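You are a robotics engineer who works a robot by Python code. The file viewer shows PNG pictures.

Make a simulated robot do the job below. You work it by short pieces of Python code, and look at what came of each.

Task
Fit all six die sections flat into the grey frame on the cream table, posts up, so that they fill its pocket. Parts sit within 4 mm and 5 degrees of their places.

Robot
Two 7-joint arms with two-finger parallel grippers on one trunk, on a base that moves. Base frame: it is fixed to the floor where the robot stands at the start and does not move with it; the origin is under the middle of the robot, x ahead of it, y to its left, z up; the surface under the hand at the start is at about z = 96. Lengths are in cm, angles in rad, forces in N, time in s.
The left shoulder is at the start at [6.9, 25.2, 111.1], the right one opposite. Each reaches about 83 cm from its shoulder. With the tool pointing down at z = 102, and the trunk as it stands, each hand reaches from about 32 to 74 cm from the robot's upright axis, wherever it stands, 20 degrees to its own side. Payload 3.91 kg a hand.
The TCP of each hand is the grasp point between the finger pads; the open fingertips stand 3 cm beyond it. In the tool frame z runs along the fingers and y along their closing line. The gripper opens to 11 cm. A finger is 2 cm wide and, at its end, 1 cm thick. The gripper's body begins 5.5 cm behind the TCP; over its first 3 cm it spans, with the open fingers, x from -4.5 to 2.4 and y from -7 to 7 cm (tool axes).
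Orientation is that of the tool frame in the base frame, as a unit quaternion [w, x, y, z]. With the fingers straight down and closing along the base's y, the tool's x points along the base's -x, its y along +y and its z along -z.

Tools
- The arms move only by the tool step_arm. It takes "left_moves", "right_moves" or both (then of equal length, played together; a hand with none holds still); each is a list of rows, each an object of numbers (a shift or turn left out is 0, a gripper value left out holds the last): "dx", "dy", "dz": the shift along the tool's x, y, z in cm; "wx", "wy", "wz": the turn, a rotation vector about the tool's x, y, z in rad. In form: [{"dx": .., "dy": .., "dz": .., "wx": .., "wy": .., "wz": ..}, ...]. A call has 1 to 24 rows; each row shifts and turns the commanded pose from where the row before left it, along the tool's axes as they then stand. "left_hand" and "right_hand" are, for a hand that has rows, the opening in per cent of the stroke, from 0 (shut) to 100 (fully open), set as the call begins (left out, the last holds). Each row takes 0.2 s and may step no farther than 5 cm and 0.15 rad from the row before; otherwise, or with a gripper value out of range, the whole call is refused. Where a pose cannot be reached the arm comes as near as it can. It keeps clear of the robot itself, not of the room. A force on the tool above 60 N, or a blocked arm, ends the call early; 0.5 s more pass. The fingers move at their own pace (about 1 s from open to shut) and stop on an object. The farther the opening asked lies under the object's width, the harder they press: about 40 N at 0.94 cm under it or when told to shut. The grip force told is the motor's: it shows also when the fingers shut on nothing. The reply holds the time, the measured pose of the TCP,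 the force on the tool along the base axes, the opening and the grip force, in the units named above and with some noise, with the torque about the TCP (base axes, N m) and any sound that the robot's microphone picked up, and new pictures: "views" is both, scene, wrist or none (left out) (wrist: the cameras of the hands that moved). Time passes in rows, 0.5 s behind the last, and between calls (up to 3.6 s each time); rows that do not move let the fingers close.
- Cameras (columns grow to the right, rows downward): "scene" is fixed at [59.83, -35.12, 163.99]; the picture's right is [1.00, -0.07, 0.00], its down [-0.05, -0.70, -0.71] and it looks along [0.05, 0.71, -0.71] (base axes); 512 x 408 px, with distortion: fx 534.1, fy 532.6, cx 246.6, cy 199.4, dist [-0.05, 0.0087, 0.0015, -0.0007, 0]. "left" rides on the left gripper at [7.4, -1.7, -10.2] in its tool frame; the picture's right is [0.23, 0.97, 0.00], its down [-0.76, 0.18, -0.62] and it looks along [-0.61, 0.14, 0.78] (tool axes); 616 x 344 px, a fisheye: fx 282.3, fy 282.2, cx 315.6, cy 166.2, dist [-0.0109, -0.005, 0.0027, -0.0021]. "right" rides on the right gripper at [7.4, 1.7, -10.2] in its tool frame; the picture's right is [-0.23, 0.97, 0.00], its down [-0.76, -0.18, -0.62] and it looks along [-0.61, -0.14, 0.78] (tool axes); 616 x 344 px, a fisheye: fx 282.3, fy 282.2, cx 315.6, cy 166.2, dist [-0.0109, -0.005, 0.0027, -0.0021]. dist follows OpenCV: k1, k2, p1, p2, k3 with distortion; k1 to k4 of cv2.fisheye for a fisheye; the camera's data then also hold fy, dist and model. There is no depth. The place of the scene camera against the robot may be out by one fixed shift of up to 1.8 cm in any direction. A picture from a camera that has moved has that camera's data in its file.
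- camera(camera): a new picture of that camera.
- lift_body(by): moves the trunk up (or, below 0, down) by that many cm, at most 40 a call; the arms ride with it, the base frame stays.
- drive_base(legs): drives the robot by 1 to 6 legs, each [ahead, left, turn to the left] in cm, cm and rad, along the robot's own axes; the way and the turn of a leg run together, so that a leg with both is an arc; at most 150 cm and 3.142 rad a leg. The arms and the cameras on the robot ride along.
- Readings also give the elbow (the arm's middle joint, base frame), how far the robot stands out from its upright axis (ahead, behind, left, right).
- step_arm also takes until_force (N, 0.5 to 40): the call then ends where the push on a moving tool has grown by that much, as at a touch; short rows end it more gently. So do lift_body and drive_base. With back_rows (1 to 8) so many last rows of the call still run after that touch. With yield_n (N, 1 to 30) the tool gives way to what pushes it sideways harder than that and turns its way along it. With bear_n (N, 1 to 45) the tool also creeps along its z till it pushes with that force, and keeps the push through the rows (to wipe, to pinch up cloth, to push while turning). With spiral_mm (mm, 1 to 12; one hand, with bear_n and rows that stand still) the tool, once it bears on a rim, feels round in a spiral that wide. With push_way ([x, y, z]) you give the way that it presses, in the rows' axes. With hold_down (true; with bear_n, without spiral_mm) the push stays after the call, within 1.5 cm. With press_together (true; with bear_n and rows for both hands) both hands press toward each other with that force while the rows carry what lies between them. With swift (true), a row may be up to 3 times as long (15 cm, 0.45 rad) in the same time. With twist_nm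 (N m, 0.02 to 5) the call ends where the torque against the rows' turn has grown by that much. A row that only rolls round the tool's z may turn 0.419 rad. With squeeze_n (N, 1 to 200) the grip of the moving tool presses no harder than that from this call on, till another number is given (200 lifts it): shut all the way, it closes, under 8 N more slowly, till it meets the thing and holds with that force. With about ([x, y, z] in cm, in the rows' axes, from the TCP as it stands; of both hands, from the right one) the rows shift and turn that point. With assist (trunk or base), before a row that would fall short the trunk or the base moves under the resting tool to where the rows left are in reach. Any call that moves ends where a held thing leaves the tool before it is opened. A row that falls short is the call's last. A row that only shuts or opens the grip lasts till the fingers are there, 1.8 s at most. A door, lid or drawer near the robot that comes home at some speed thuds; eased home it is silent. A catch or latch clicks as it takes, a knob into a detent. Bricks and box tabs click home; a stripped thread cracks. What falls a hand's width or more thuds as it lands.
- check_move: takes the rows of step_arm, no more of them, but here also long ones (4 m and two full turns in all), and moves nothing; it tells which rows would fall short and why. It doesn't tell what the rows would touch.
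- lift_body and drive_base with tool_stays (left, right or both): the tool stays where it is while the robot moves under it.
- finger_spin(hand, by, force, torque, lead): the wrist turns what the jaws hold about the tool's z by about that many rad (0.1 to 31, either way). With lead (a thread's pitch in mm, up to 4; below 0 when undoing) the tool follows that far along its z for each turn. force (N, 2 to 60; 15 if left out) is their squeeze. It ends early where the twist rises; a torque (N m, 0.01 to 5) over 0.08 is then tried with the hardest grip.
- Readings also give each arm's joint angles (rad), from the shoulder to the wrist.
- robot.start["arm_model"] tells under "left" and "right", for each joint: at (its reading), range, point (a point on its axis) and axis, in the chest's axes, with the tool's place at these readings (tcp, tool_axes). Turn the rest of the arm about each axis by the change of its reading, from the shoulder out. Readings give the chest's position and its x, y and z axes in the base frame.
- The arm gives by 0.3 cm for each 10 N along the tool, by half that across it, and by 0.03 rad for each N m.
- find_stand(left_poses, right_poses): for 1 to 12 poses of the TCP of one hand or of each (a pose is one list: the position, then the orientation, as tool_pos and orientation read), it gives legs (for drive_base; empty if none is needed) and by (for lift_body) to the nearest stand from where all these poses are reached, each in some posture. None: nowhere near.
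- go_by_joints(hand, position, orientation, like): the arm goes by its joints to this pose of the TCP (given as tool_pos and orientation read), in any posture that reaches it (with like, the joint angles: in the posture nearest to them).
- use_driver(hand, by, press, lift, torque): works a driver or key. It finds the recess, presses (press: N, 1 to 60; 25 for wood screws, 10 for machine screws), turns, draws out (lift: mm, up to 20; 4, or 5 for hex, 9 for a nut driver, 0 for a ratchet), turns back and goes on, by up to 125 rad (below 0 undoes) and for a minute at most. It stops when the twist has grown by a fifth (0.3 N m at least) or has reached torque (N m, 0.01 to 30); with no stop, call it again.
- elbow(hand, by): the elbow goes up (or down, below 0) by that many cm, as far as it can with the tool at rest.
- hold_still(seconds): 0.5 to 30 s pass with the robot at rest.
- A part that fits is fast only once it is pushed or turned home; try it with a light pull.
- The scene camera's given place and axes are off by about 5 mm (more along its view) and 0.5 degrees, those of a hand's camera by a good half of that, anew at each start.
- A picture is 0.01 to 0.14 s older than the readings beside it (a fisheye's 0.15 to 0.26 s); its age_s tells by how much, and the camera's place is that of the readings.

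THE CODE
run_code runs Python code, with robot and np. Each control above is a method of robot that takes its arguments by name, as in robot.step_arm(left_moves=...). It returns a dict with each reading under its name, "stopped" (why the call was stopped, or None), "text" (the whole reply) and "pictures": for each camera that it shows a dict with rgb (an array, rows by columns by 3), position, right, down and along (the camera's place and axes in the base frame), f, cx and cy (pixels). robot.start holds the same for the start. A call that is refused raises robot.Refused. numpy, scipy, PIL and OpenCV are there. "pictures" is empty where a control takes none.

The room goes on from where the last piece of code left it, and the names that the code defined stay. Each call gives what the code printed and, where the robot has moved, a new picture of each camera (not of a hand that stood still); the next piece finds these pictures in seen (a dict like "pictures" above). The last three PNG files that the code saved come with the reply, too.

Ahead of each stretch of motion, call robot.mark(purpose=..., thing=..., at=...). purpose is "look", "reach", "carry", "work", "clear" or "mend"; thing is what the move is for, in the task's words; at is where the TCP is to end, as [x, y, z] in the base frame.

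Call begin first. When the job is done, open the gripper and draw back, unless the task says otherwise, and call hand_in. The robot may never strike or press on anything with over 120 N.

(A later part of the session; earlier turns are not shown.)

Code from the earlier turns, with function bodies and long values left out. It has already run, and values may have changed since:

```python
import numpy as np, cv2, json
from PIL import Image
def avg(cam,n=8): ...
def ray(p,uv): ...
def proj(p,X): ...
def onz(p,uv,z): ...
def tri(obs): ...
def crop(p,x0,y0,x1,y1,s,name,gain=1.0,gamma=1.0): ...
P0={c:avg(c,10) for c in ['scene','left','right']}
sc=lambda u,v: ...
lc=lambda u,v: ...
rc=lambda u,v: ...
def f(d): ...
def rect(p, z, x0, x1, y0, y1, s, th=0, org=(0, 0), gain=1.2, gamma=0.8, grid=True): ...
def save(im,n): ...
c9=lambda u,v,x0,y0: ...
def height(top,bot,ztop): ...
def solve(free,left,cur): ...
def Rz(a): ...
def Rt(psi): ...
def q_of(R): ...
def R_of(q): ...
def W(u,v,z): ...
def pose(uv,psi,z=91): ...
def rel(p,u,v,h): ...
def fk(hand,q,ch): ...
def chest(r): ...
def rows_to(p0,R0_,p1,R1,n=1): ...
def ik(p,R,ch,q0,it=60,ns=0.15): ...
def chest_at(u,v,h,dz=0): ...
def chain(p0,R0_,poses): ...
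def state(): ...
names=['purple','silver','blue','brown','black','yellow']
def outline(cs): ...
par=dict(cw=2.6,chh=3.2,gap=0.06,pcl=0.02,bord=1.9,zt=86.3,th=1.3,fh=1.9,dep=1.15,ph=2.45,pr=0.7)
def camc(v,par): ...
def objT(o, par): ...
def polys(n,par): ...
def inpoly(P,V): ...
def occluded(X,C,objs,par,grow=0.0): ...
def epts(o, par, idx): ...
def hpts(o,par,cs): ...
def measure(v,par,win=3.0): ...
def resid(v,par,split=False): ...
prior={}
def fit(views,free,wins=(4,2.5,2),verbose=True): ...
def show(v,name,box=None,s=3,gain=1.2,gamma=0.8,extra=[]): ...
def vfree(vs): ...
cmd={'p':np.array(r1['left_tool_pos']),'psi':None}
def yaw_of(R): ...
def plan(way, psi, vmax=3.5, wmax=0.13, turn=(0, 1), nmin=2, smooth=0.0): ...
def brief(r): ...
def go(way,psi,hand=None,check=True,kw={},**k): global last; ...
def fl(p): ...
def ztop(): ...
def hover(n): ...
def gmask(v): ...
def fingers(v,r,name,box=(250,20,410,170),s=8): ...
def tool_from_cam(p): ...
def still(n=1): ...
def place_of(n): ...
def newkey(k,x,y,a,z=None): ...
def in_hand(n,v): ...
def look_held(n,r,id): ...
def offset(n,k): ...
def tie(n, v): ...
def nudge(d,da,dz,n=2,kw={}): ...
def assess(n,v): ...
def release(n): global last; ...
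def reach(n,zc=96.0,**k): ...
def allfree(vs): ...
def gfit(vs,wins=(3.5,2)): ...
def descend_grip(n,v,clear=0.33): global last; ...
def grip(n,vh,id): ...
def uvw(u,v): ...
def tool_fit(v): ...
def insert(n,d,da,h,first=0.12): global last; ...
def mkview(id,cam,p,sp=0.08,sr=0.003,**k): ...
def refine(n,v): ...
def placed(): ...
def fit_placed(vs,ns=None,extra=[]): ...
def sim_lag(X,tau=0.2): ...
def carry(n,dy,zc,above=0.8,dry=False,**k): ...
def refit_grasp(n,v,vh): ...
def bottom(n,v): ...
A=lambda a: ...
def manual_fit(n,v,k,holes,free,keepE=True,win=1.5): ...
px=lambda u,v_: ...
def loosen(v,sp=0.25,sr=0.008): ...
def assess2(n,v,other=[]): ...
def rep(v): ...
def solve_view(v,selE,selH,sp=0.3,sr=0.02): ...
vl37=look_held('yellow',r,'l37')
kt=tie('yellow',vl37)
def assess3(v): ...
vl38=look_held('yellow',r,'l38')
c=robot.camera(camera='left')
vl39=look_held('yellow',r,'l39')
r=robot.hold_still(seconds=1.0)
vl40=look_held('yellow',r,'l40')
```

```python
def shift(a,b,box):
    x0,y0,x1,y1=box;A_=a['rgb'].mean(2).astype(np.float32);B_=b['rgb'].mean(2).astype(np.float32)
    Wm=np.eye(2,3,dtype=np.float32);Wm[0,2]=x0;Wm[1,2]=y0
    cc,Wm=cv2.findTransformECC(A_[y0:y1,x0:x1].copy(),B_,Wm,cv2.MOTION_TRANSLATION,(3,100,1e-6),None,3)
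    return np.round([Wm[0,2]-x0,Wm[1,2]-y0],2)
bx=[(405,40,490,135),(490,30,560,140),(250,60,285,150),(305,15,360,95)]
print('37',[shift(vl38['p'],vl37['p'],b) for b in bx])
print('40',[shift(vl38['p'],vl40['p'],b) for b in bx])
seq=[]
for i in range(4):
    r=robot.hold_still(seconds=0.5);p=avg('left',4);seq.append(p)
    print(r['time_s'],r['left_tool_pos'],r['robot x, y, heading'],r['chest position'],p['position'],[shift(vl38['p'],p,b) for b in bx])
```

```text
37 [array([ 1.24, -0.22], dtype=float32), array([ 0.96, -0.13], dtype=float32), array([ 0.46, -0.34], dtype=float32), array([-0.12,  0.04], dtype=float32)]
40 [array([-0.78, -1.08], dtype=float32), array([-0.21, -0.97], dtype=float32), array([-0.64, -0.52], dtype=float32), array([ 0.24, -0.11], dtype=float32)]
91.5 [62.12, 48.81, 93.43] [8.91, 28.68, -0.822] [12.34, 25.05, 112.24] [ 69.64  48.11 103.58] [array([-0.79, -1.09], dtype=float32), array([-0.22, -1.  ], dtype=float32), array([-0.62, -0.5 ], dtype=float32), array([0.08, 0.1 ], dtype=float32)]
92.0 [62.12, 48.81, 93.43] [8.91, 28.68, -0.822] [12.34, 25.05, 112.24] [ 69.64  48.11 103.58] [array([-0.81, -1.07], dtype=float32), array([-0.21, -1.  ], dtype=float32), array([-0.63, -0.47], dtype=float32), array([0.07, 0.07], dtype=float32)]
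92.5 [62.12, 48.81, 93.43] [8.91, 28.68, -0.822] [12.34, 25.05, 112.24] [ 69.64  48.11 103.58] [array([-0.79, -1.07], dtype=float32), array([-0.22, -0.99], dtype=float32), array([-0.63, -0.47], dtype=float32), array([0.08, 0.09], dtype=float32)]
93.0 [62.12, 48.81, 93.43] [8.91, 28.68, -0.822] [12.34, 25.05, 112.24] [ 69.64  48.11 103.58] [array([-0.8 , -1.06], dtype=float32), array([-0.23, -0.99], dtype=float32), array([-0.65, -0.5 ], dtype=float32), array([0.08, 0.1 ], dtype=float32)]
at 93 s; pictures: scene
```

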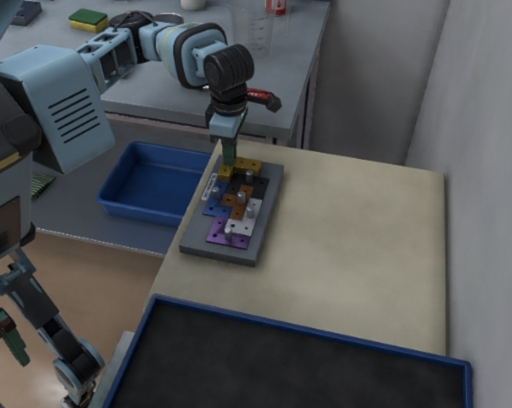

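```python
pm=dict(seq[-1]);pm['rgb']=np.mean([p['rgb'] for p in seq+[vl40['p']]],0)
vl41=look_held('yellow',r,'l41');vl41['p']=pm;vl41['skip']=[vl41['k']];loosen(vl41,0.15,0.004)
for i,x in enumerate([0.0424,0.0619,-0.1485,-0.0004,0.0015,-0.0001]):par['l41_%d'%i]=x
kt=tie('yellow',vl41);par.update({vl41['k']+a:par[kt+a] for a in 'xyazrp'});measure(vl41,par,2);rep(vl41)
crop(pm,270,0,400,110,10,'a.png',3.0,0.8)
show(vl41,'b.png',(270,0,400,110),10,gain=3.0)
show(vl41,'c.png',(340,70,450,170),11,gain=1.8)
```

```text
f [((0, 0, 0), 51, -0.28), ((0, 1, 0), 38, -1.18), ((0, 2, 0), 44, 0.45), ((0, 3, 0), 93, -0.57), ((1, 2, 0), 2, 1.86), ((1, 5, 0), 1, -0.41)]
purple_in [((0, 0, 0), 28, -0.24), ((0, 1, 0), 14, -0.55), ((0, 5, 0), 30, -0.29)]
silver_in [((0, 0, 0), 24, -0.1), ((0, 1, 0), 46, -0.14), ((0, 3, 0), 30, -0.08), ((0, 5, 0), 14, -0.19)]
blue_in [((0, 0, 0), 24, -0.32), ((0, 5, 0), 14, -0.58)]
brown_in [((0, 0, 0), 11, -0.55), ((0, 1, 0), 8, 0.38), ((0, 2, 0), 11, 0.97), ((0, 5, 0), 14, -0.37), ((0, 7, 0), 12, -0.02)]
black_in [((0, 0, 0), 11, 0.71), ((0, 2, 0), 3, 1.07), ((0, 3, 0), 14, 0.25), ((0, 4, 0), 11, 0.73), ((0, 5, 0), 6, 0.57), ((0, 7, 0), 4, 1.98)]
at 93 s; pictures: a.png, b.png, c.png
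```

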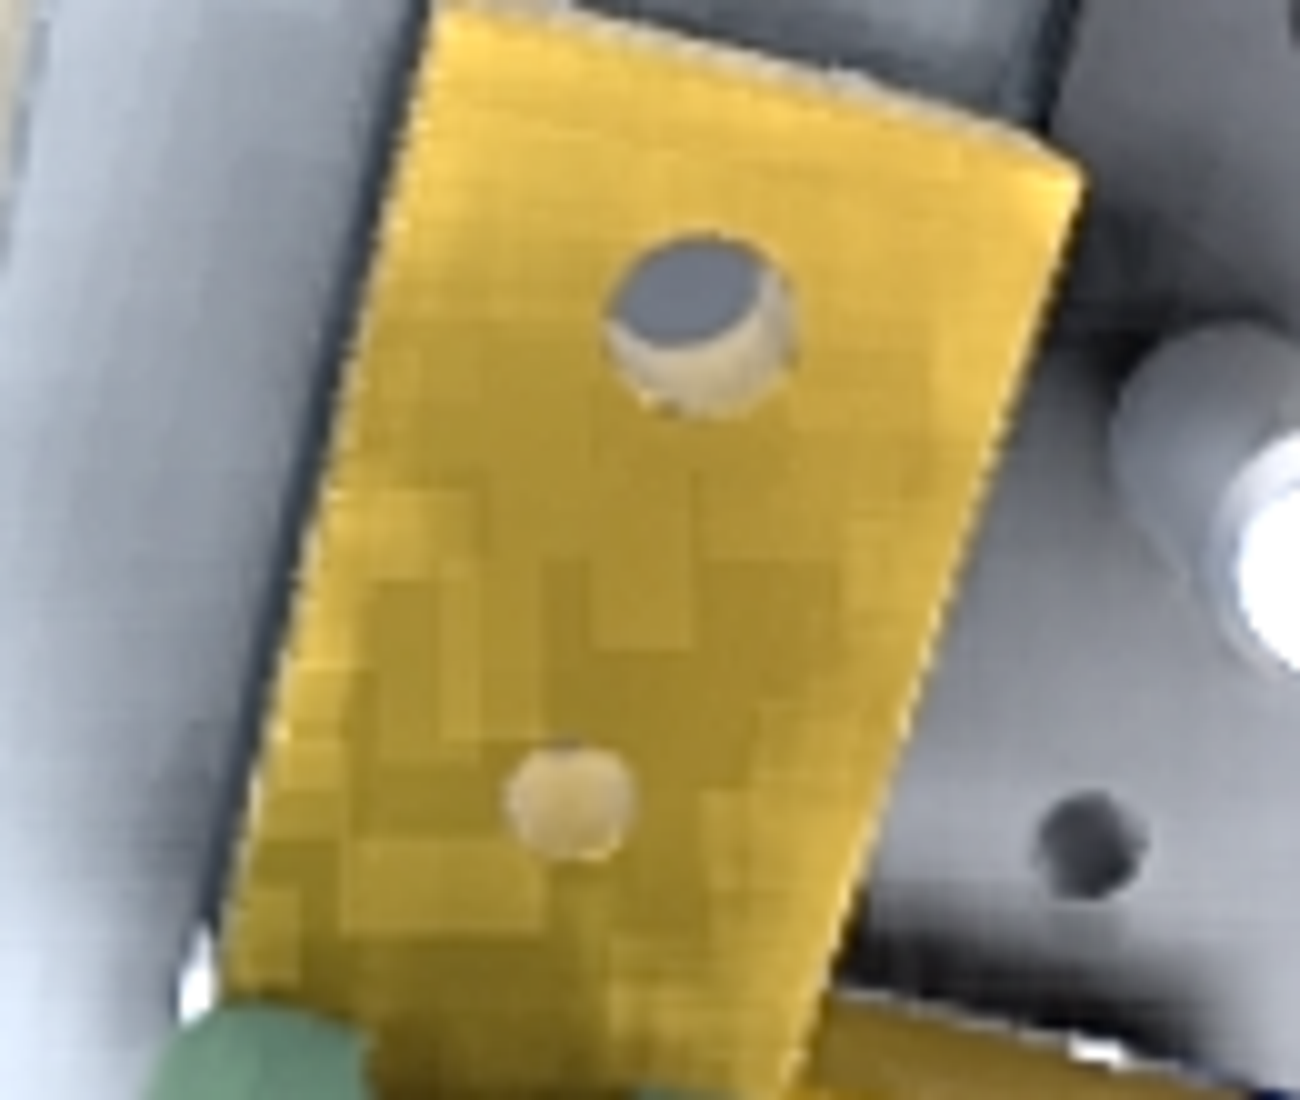

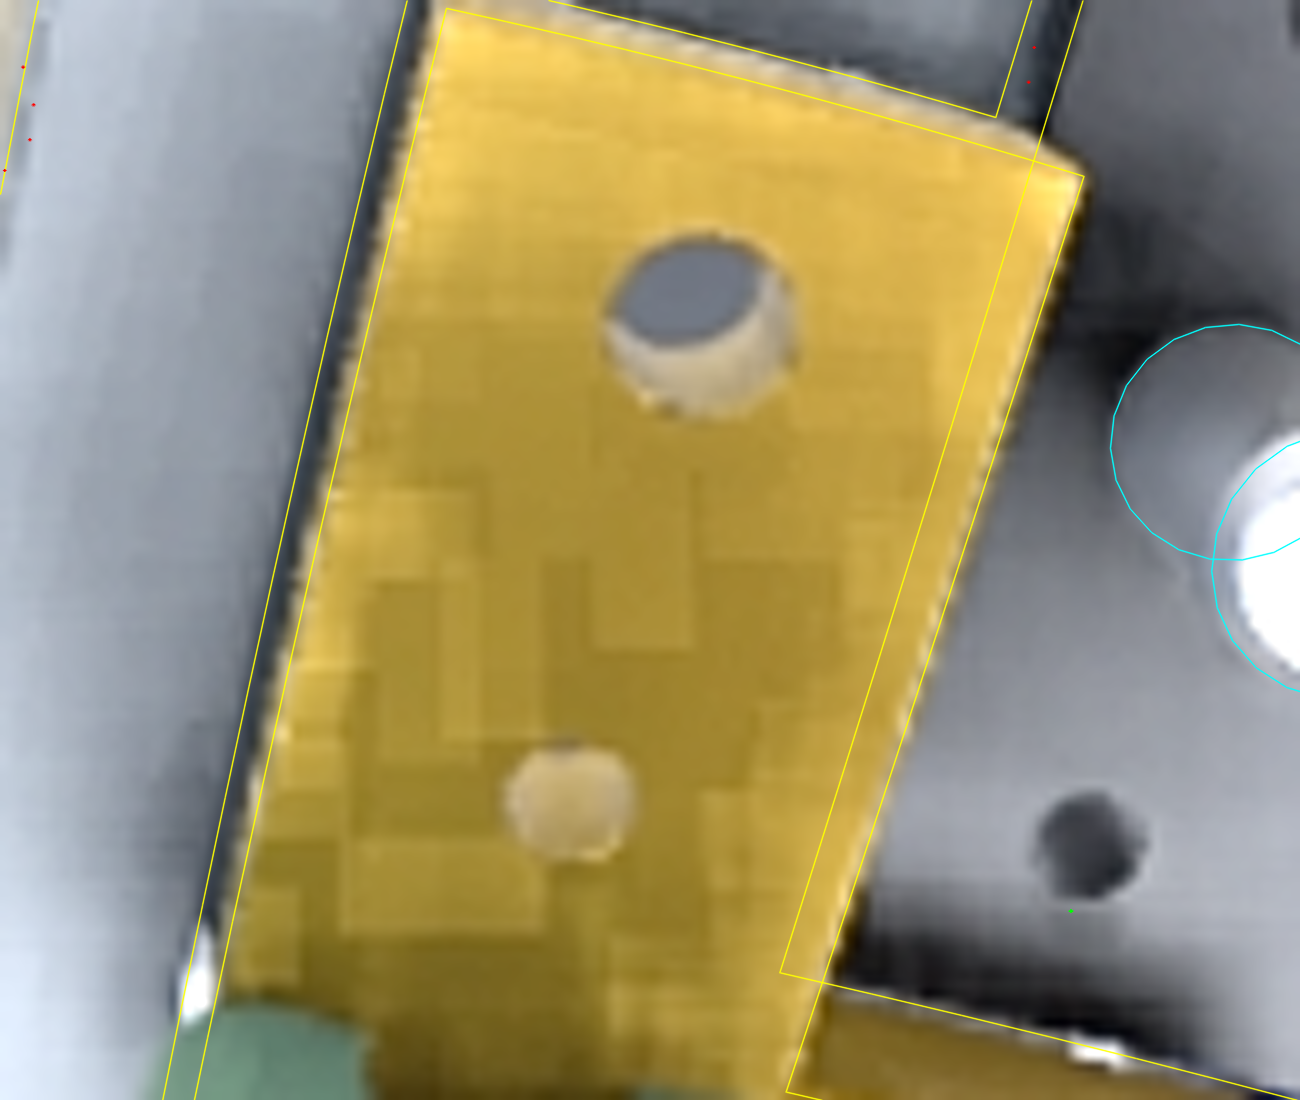

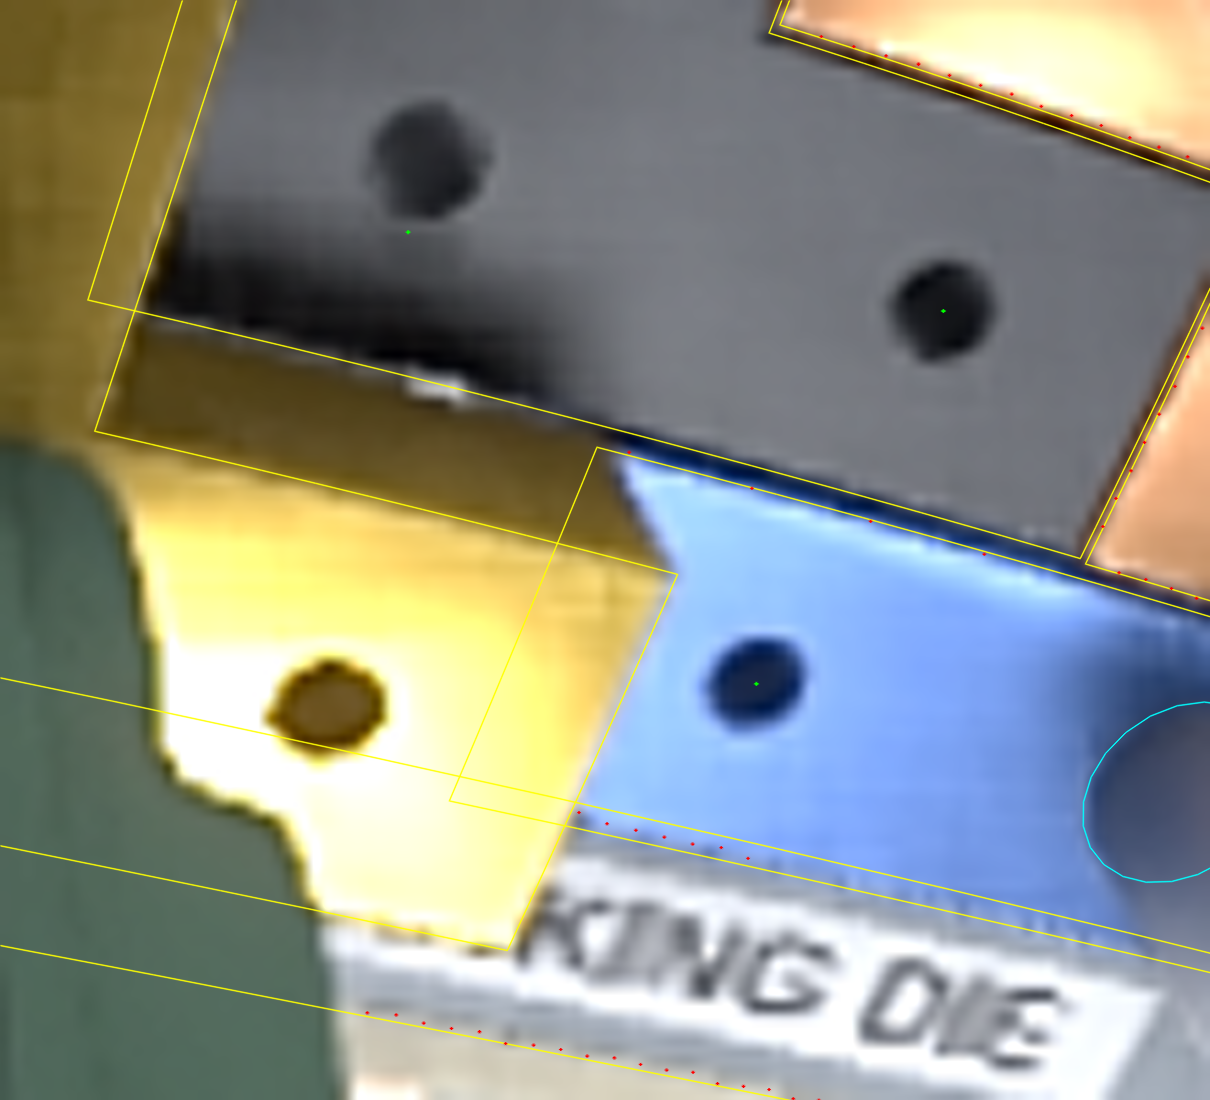

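```python
p=cmd['p']+np.r_[uvw(-0.85,0.7),0]
r=robot.step_arm(left_moves=rows_to(cmd['p'],cmd['R'],p,cmd['R'],1)+still(2));cmd['p']=p;brief(r)
vl42=look_held('yellow',r,'l42');assess3(vl42)
print([shift(pm,vl42['p'],b) for b in bx])
crop(vl42['p'],270,0,430,160,8,'a.png',2.5,0.8)
```

```text
stop None pos [62.02, 48.86, 93.29] cmd [62.01 48.79 93.4 ] yaw 179.56 tilt [-0.0059  0.001 ] F [0.4, 0.8, -4.7] T [0.08, 0.06, 0.02] open 1.32 39.8 q [-0.778, 0.972, 1.454, 2.318, 1.541, -1.777, -2.487] chest [12.34, 25.05, 112.24]
  | left joints allow a turn about the tool's z of: [0.524, -5.411]
[ 0.0416  0.1975 -0.0871 -0.0016  0.0013  0.0017] med 0.31
yellow offset (u,v) mm [-0.71  0.04] deg -0.1 top over rim 2.013 tilt deg [0.01 0.65]
bottom offset (u,v) mm [-0.87 -0.01]
[ 1.333e-01  1.807e-01 -7.930e-02 -1.000e-04  6.400e-03  3.000e-04] med 0.31
yellow offset (u,v) mm [-0.52  0.25] deg -0.18 top over rim 2.061 tilt deg [0.09 0.94]
bottom offset (u,v) mm [-0.77  0.2 ]
[61.898 49.075 93.308]
[array([ 2.2 , -1.74], dtype=float32), array([ 1.74, -1.53], dtype=float32), array([ 0.83, -1.32], dtype=float32), array([ 0.03, -0.01], dtype=float32)]
at 94 s; pictures: scene, a.png
```

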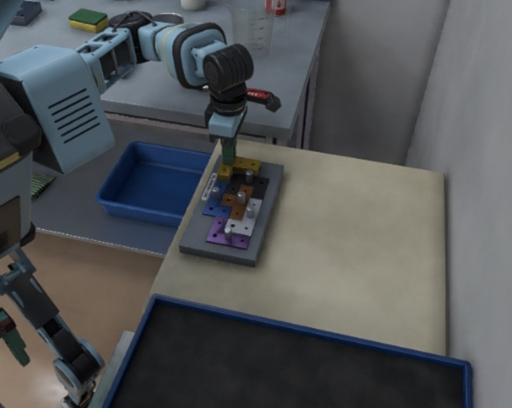

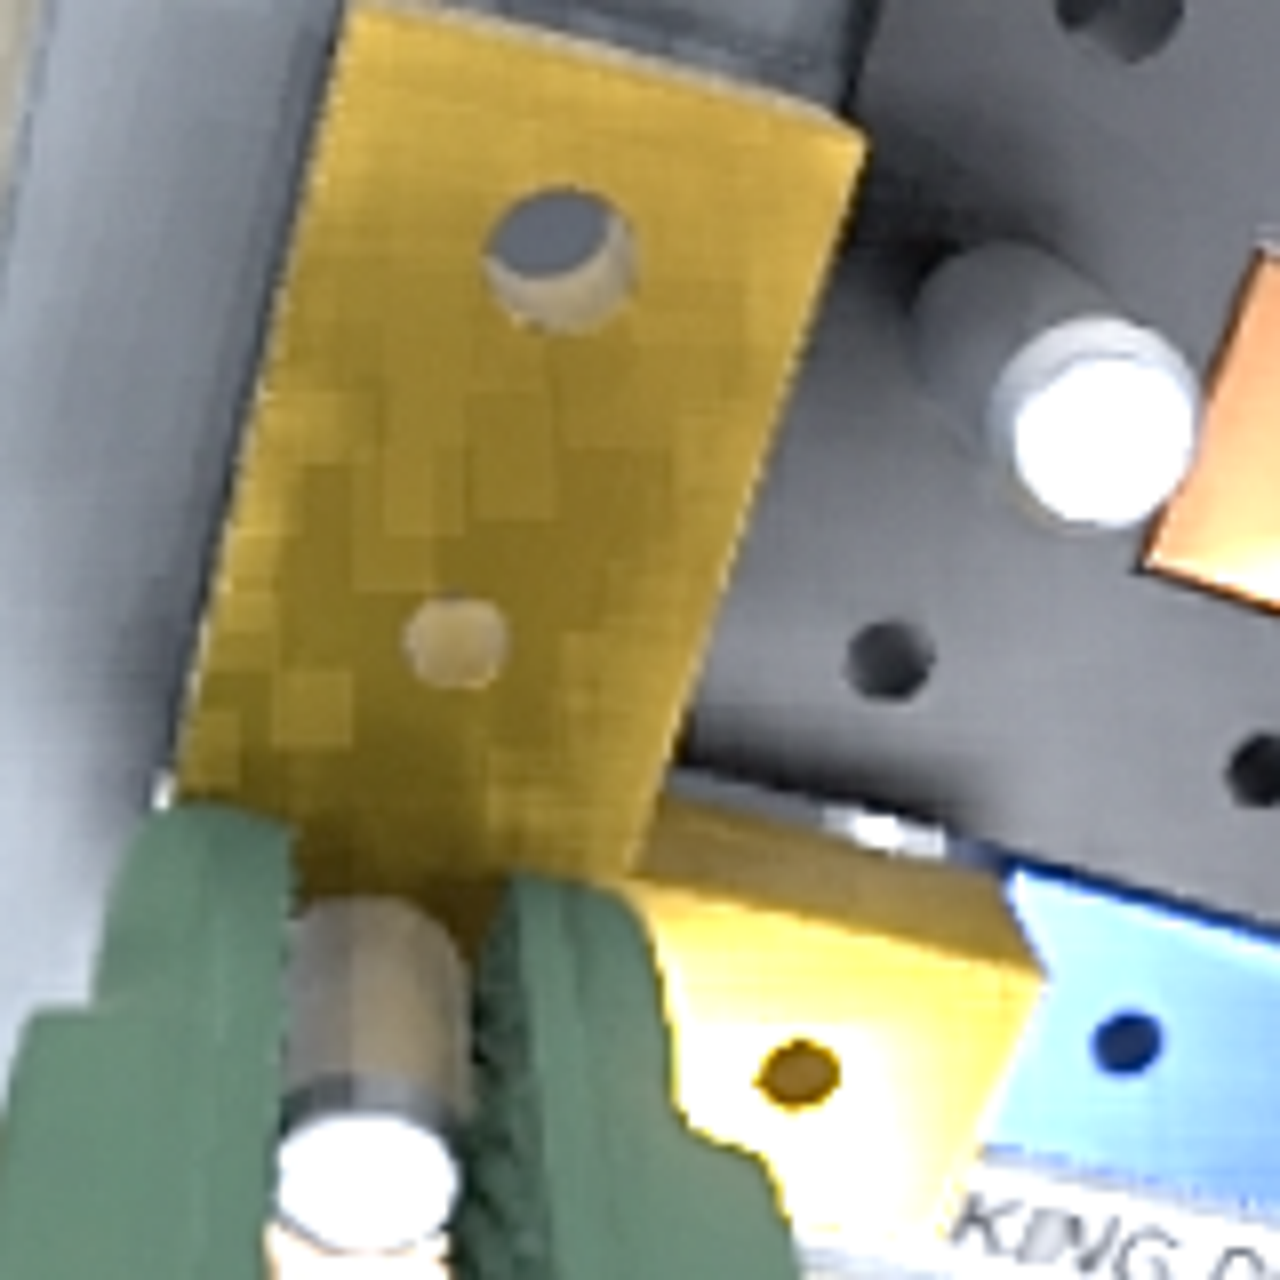

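```python
r=insert('yellow',uvw(-0.5,0.0),0.0,0.47,first=0.06)
r=robot.hold_still(seconds=0.5)
vl43=look_held('yellow',r,'l43');assess3(vl43)
crop(vl43['p'],240,0,616,220,4,'a.png',1.8,0.8)
```

```text
stop None pos [62.1, 48.78, 91.65] cmd [62.06 48.78 91.56] yaw 179.56 tilt [-0.0056  0.0029] F [0.4, -0.4, -3.8] T [-0.01, 0.01, 0.02] open 1.32 39.3 q [-0.813, 0.967, 1.417, 2.32, 1.508, -1.714, -2.491] chest [12.3, 24.97, 112.11]
  | left joints allow a turn about the tool's z of: [0.524, -5.411]
went down 1.75 of 1.64
[ 1.640e-01  1.699e-01 -3.270e-02 -3.300e-03  2.500e-03  1.000e-04] med 0.37
yellow offset (u,v) mm [ 0.11 -0.8 ] deg -0.17 top over rim 0.343 tilt deg [0.02 0.61]
bottom offset (u,v) mm [-0.04 -0.85]
[ 0.2508  0.1293 -0.0436 -0.0005  0.009  -0.0006] med 0.28
yellow offset (u,v) mm [ 0.1  -0.78] deg -0.21 top over rim 0.385 tilt deg [0.18 0.99]
bottom offset (u,v) mm [-0.17 -0.82]
[61.934 48.911 91.606]
at 96 s; pictures: scene, left, a.png
```

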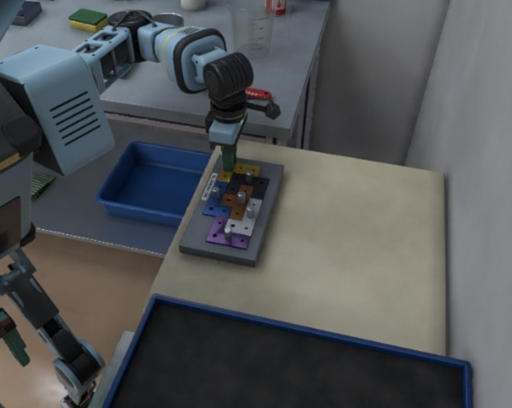

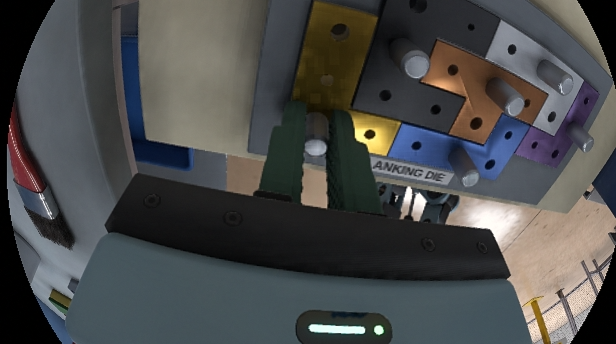

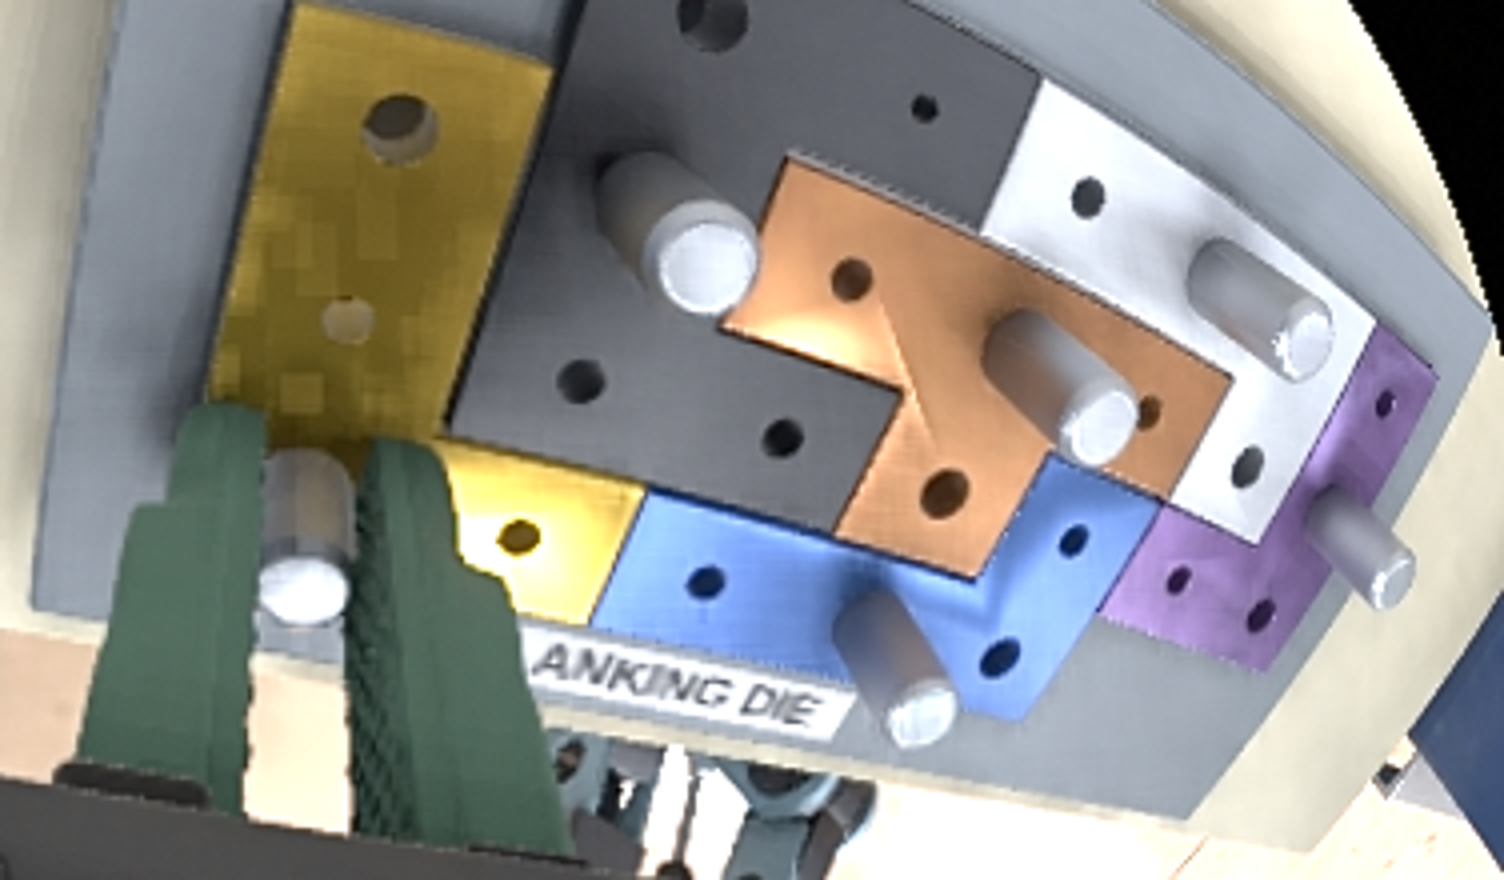

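```python
r=release('yellow')
assert r['left_opening']>2.6
up=cmd['p']+[0,0,13]
robot.mark(purpose='clear',thing='yellow die section',at=fl(up))
r=go([up],yaw_of(cmd['R']),vmax=3)
r=robot.hold_still(seconds=1.0)
vl44=mkview('l44','left',avg('left',8));loosen(vl44,0.15,0.004)
vs4=mkview('s4','scene',avg('scene',8))
fit([vl44],vfree([vl44]),wins=(4,2.5),verbose=0)
fit_placed([vl44,vs4])
# free height and tilt of each section
for n in names:
    k=n+'_in';par[k+'z']=objT((n,k),par)[0][2];par[k+'r']=0.;par[k+'p']=0.
    prior[k+'z']=(par[k+'z'],0.3);prior[k+'r']=(0,0.05);prior[k+'p']=(0,0.05)
fit([vl44,vs4],[n+'_in'+a for n in names for a in 'xyazrp']+vfree([vl44]),wins=(2,),verbose=0)
print('free:');[offset(n,n+'_in') for n in names]
crop(vl44['p'],240,0,560,150,4,'a.png',1.5,0.8)
crop(vs4['p'],170,145,300,275,9,'b.png',1.2,0.8)
Image.fromarray(np.hstack([P0['scene']['rgb'],vs4['p']['rgb']]).astype(np.uint8)).save('c.png')
```

```text
stop None pos [61.91, 48.77, 91.62] cmd [62.06 48.78 91.56] yaw 180.14 tilt [-0.002   0.0003] F [-0.5, 0.3, 1.4] T [-0.01, -0.01, 0.02] open 3.03 0.1 q [-0.812, 0.963, 1.415, 2.323, 1.504, -1.712, -2.482] chest [12.27, 24.96, 112.12]
  | left joints allow a turn about the tool's z of: [0.524, -5.411]
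stop None pos [62.07, 48.66, 104.58] cmd [ 62.06  48.78 104.56] yaw 180.14 tilt [-0.002   0.0003] F [0.0, 0.8, -0.6] T [-0.01, 0.0, 0.0] open 3.03 0.1 q [-0.873, 1.096, 1.89, 2.236, 1.822, -2.014, -2.403] chest [12.26, 25.02, 112.31]
  | left joints allow a turn about the tool's z of: [0.524, -5.411]
purple offset (u,v) mm [0.32 0.06] deg 0.14 top over rim 0.385 tilt deg [0. 0.]
silver offset (u,v) mm [ 0.03 -0.24] deg 0.12 top over rim 0.385 tilt deg [0. 0.]
blue offset (u,v) mm [-0.04 -0.06] deg -0.24 top over rim 0.385 tilt deg [0. 0.]
brown offset (u,v) mm [ 0.01 -0.27] deg -0.08 top over rim 0.385 tilt deg [0. 0.]
black offset (u,v) mm [-1.09 -1.19] deg 0.11 top over rim 0.385 tilt deg [0. 0.]
yellow offset (u,v) mm [0.54 0.11] deg -0.18 top over rim 0.385 tilt deg [0. 0.]
free:
purple offset (u,v) mm [0.36 0.24] deg -0.18 top over rim 0.424 tilt deg [0.04 0.62]
silver offset (u,v) mm [ 0.1  -0.35] deg 0.08 top over rim 0.412 tilt deg [ 0.15 -0.02]
blue offset (u,v) mm [-0.09  0.04] deg 0.02 top over rim 0.389 tilt deg [-1.25 -1.03]
brown offset (u,v) mm [ 0.12 -0.15] deg 0.03 top over rim 0.483 tilt deg [-1.61 -0.9 ]
black offset (u,v) mm [-0.72 -1.06] deg -0.1 top over rim 0.451 tilt deg [-0.52  1.19]
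yellow offset (u,v) mm [ 0.39 -0.1 ] deg -0.21 top over rim 0.349 tilt deg [ 0.61 -0.45]
at 100 s; pictures: scene, left, a.png, b.png, c.png
```

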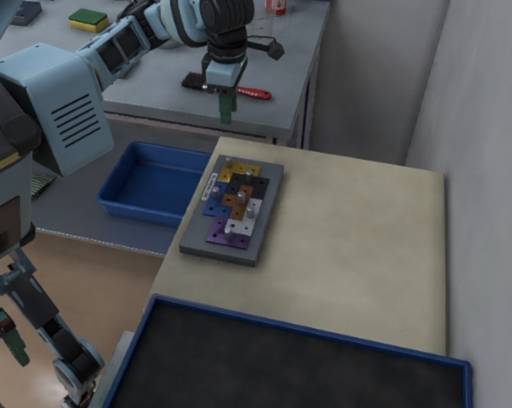

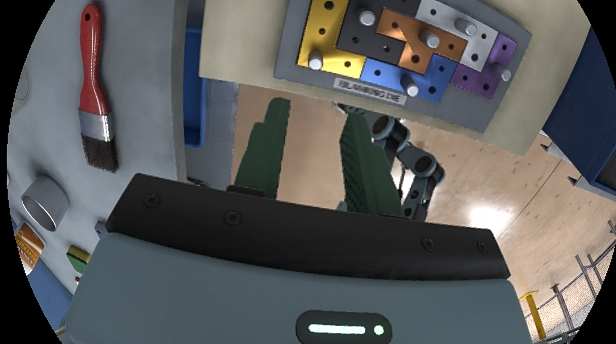

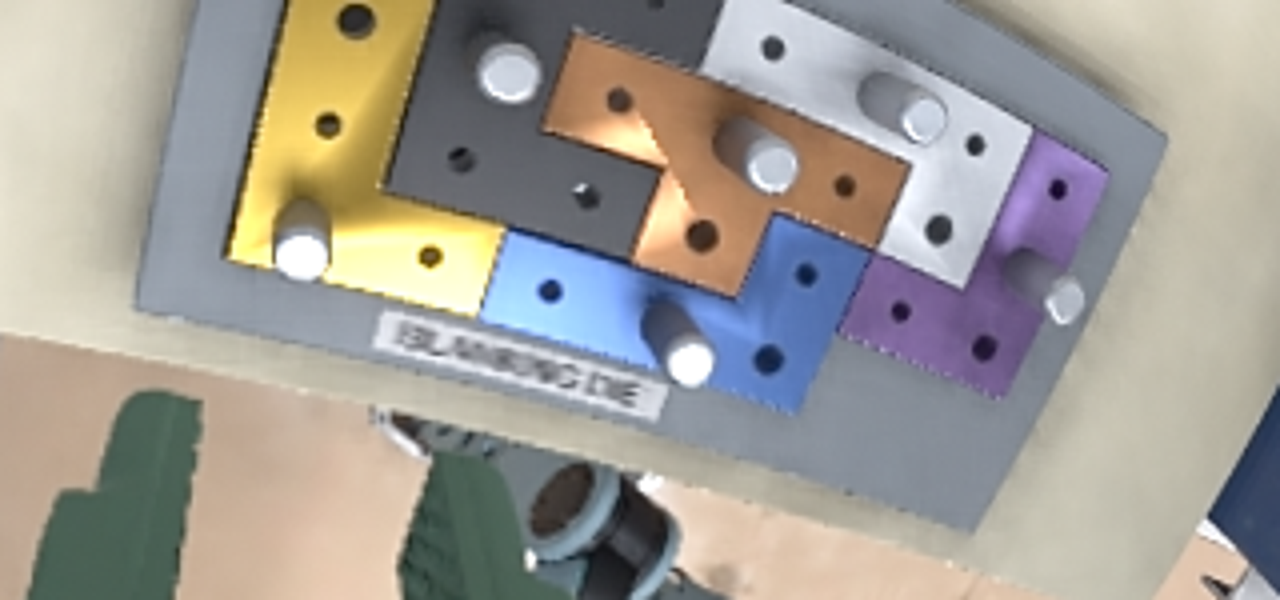

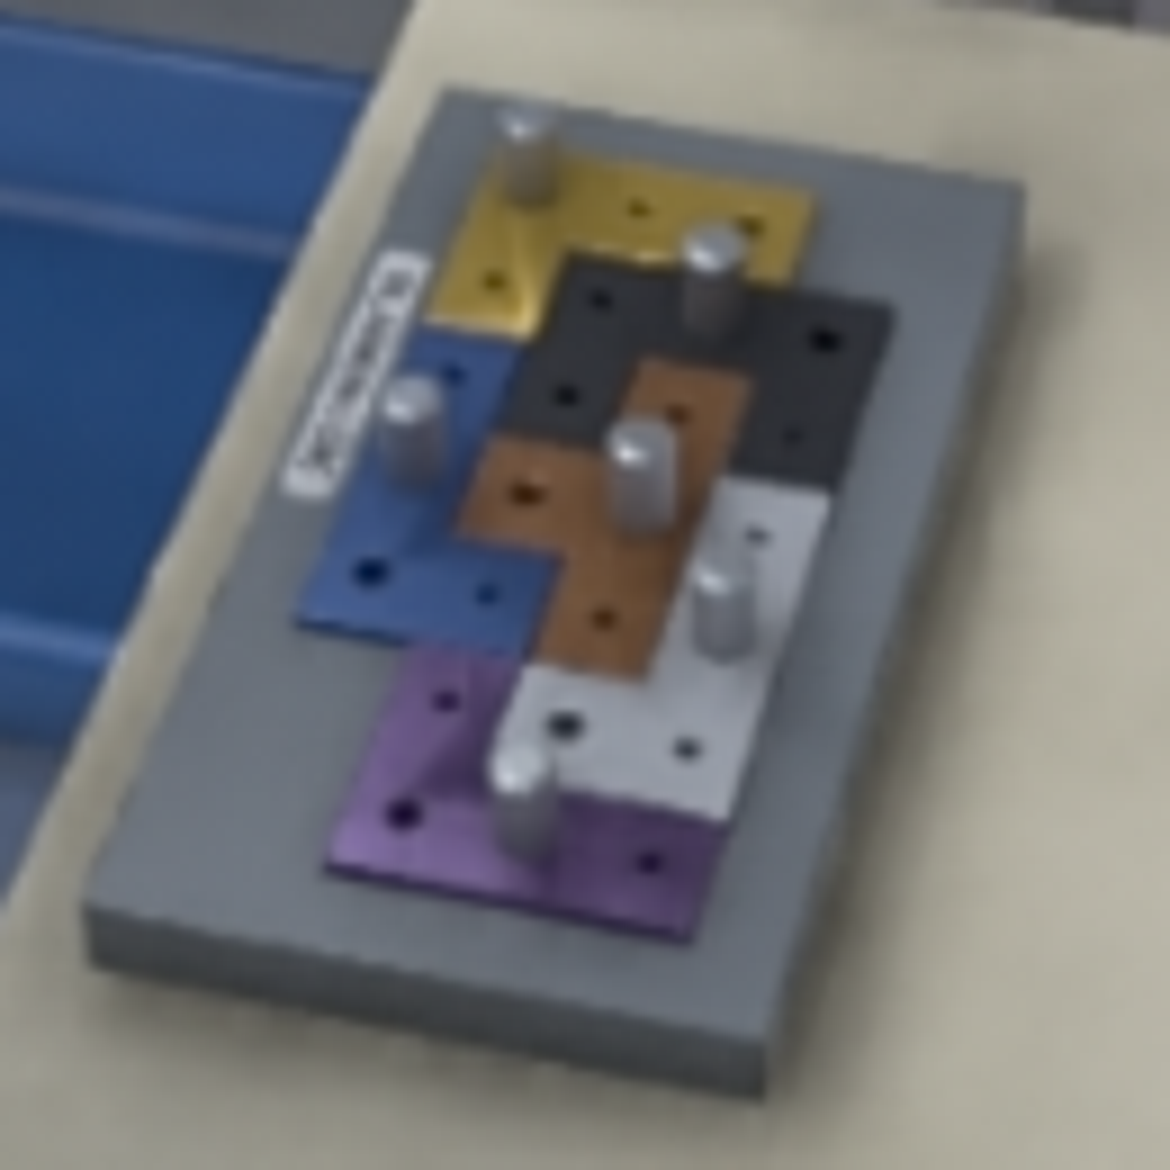

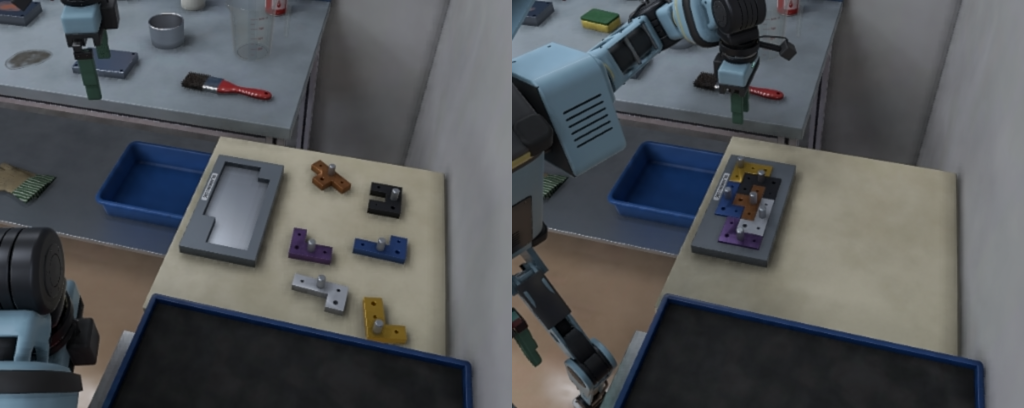

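Request:
hand_in()

```text
Handed in.
```

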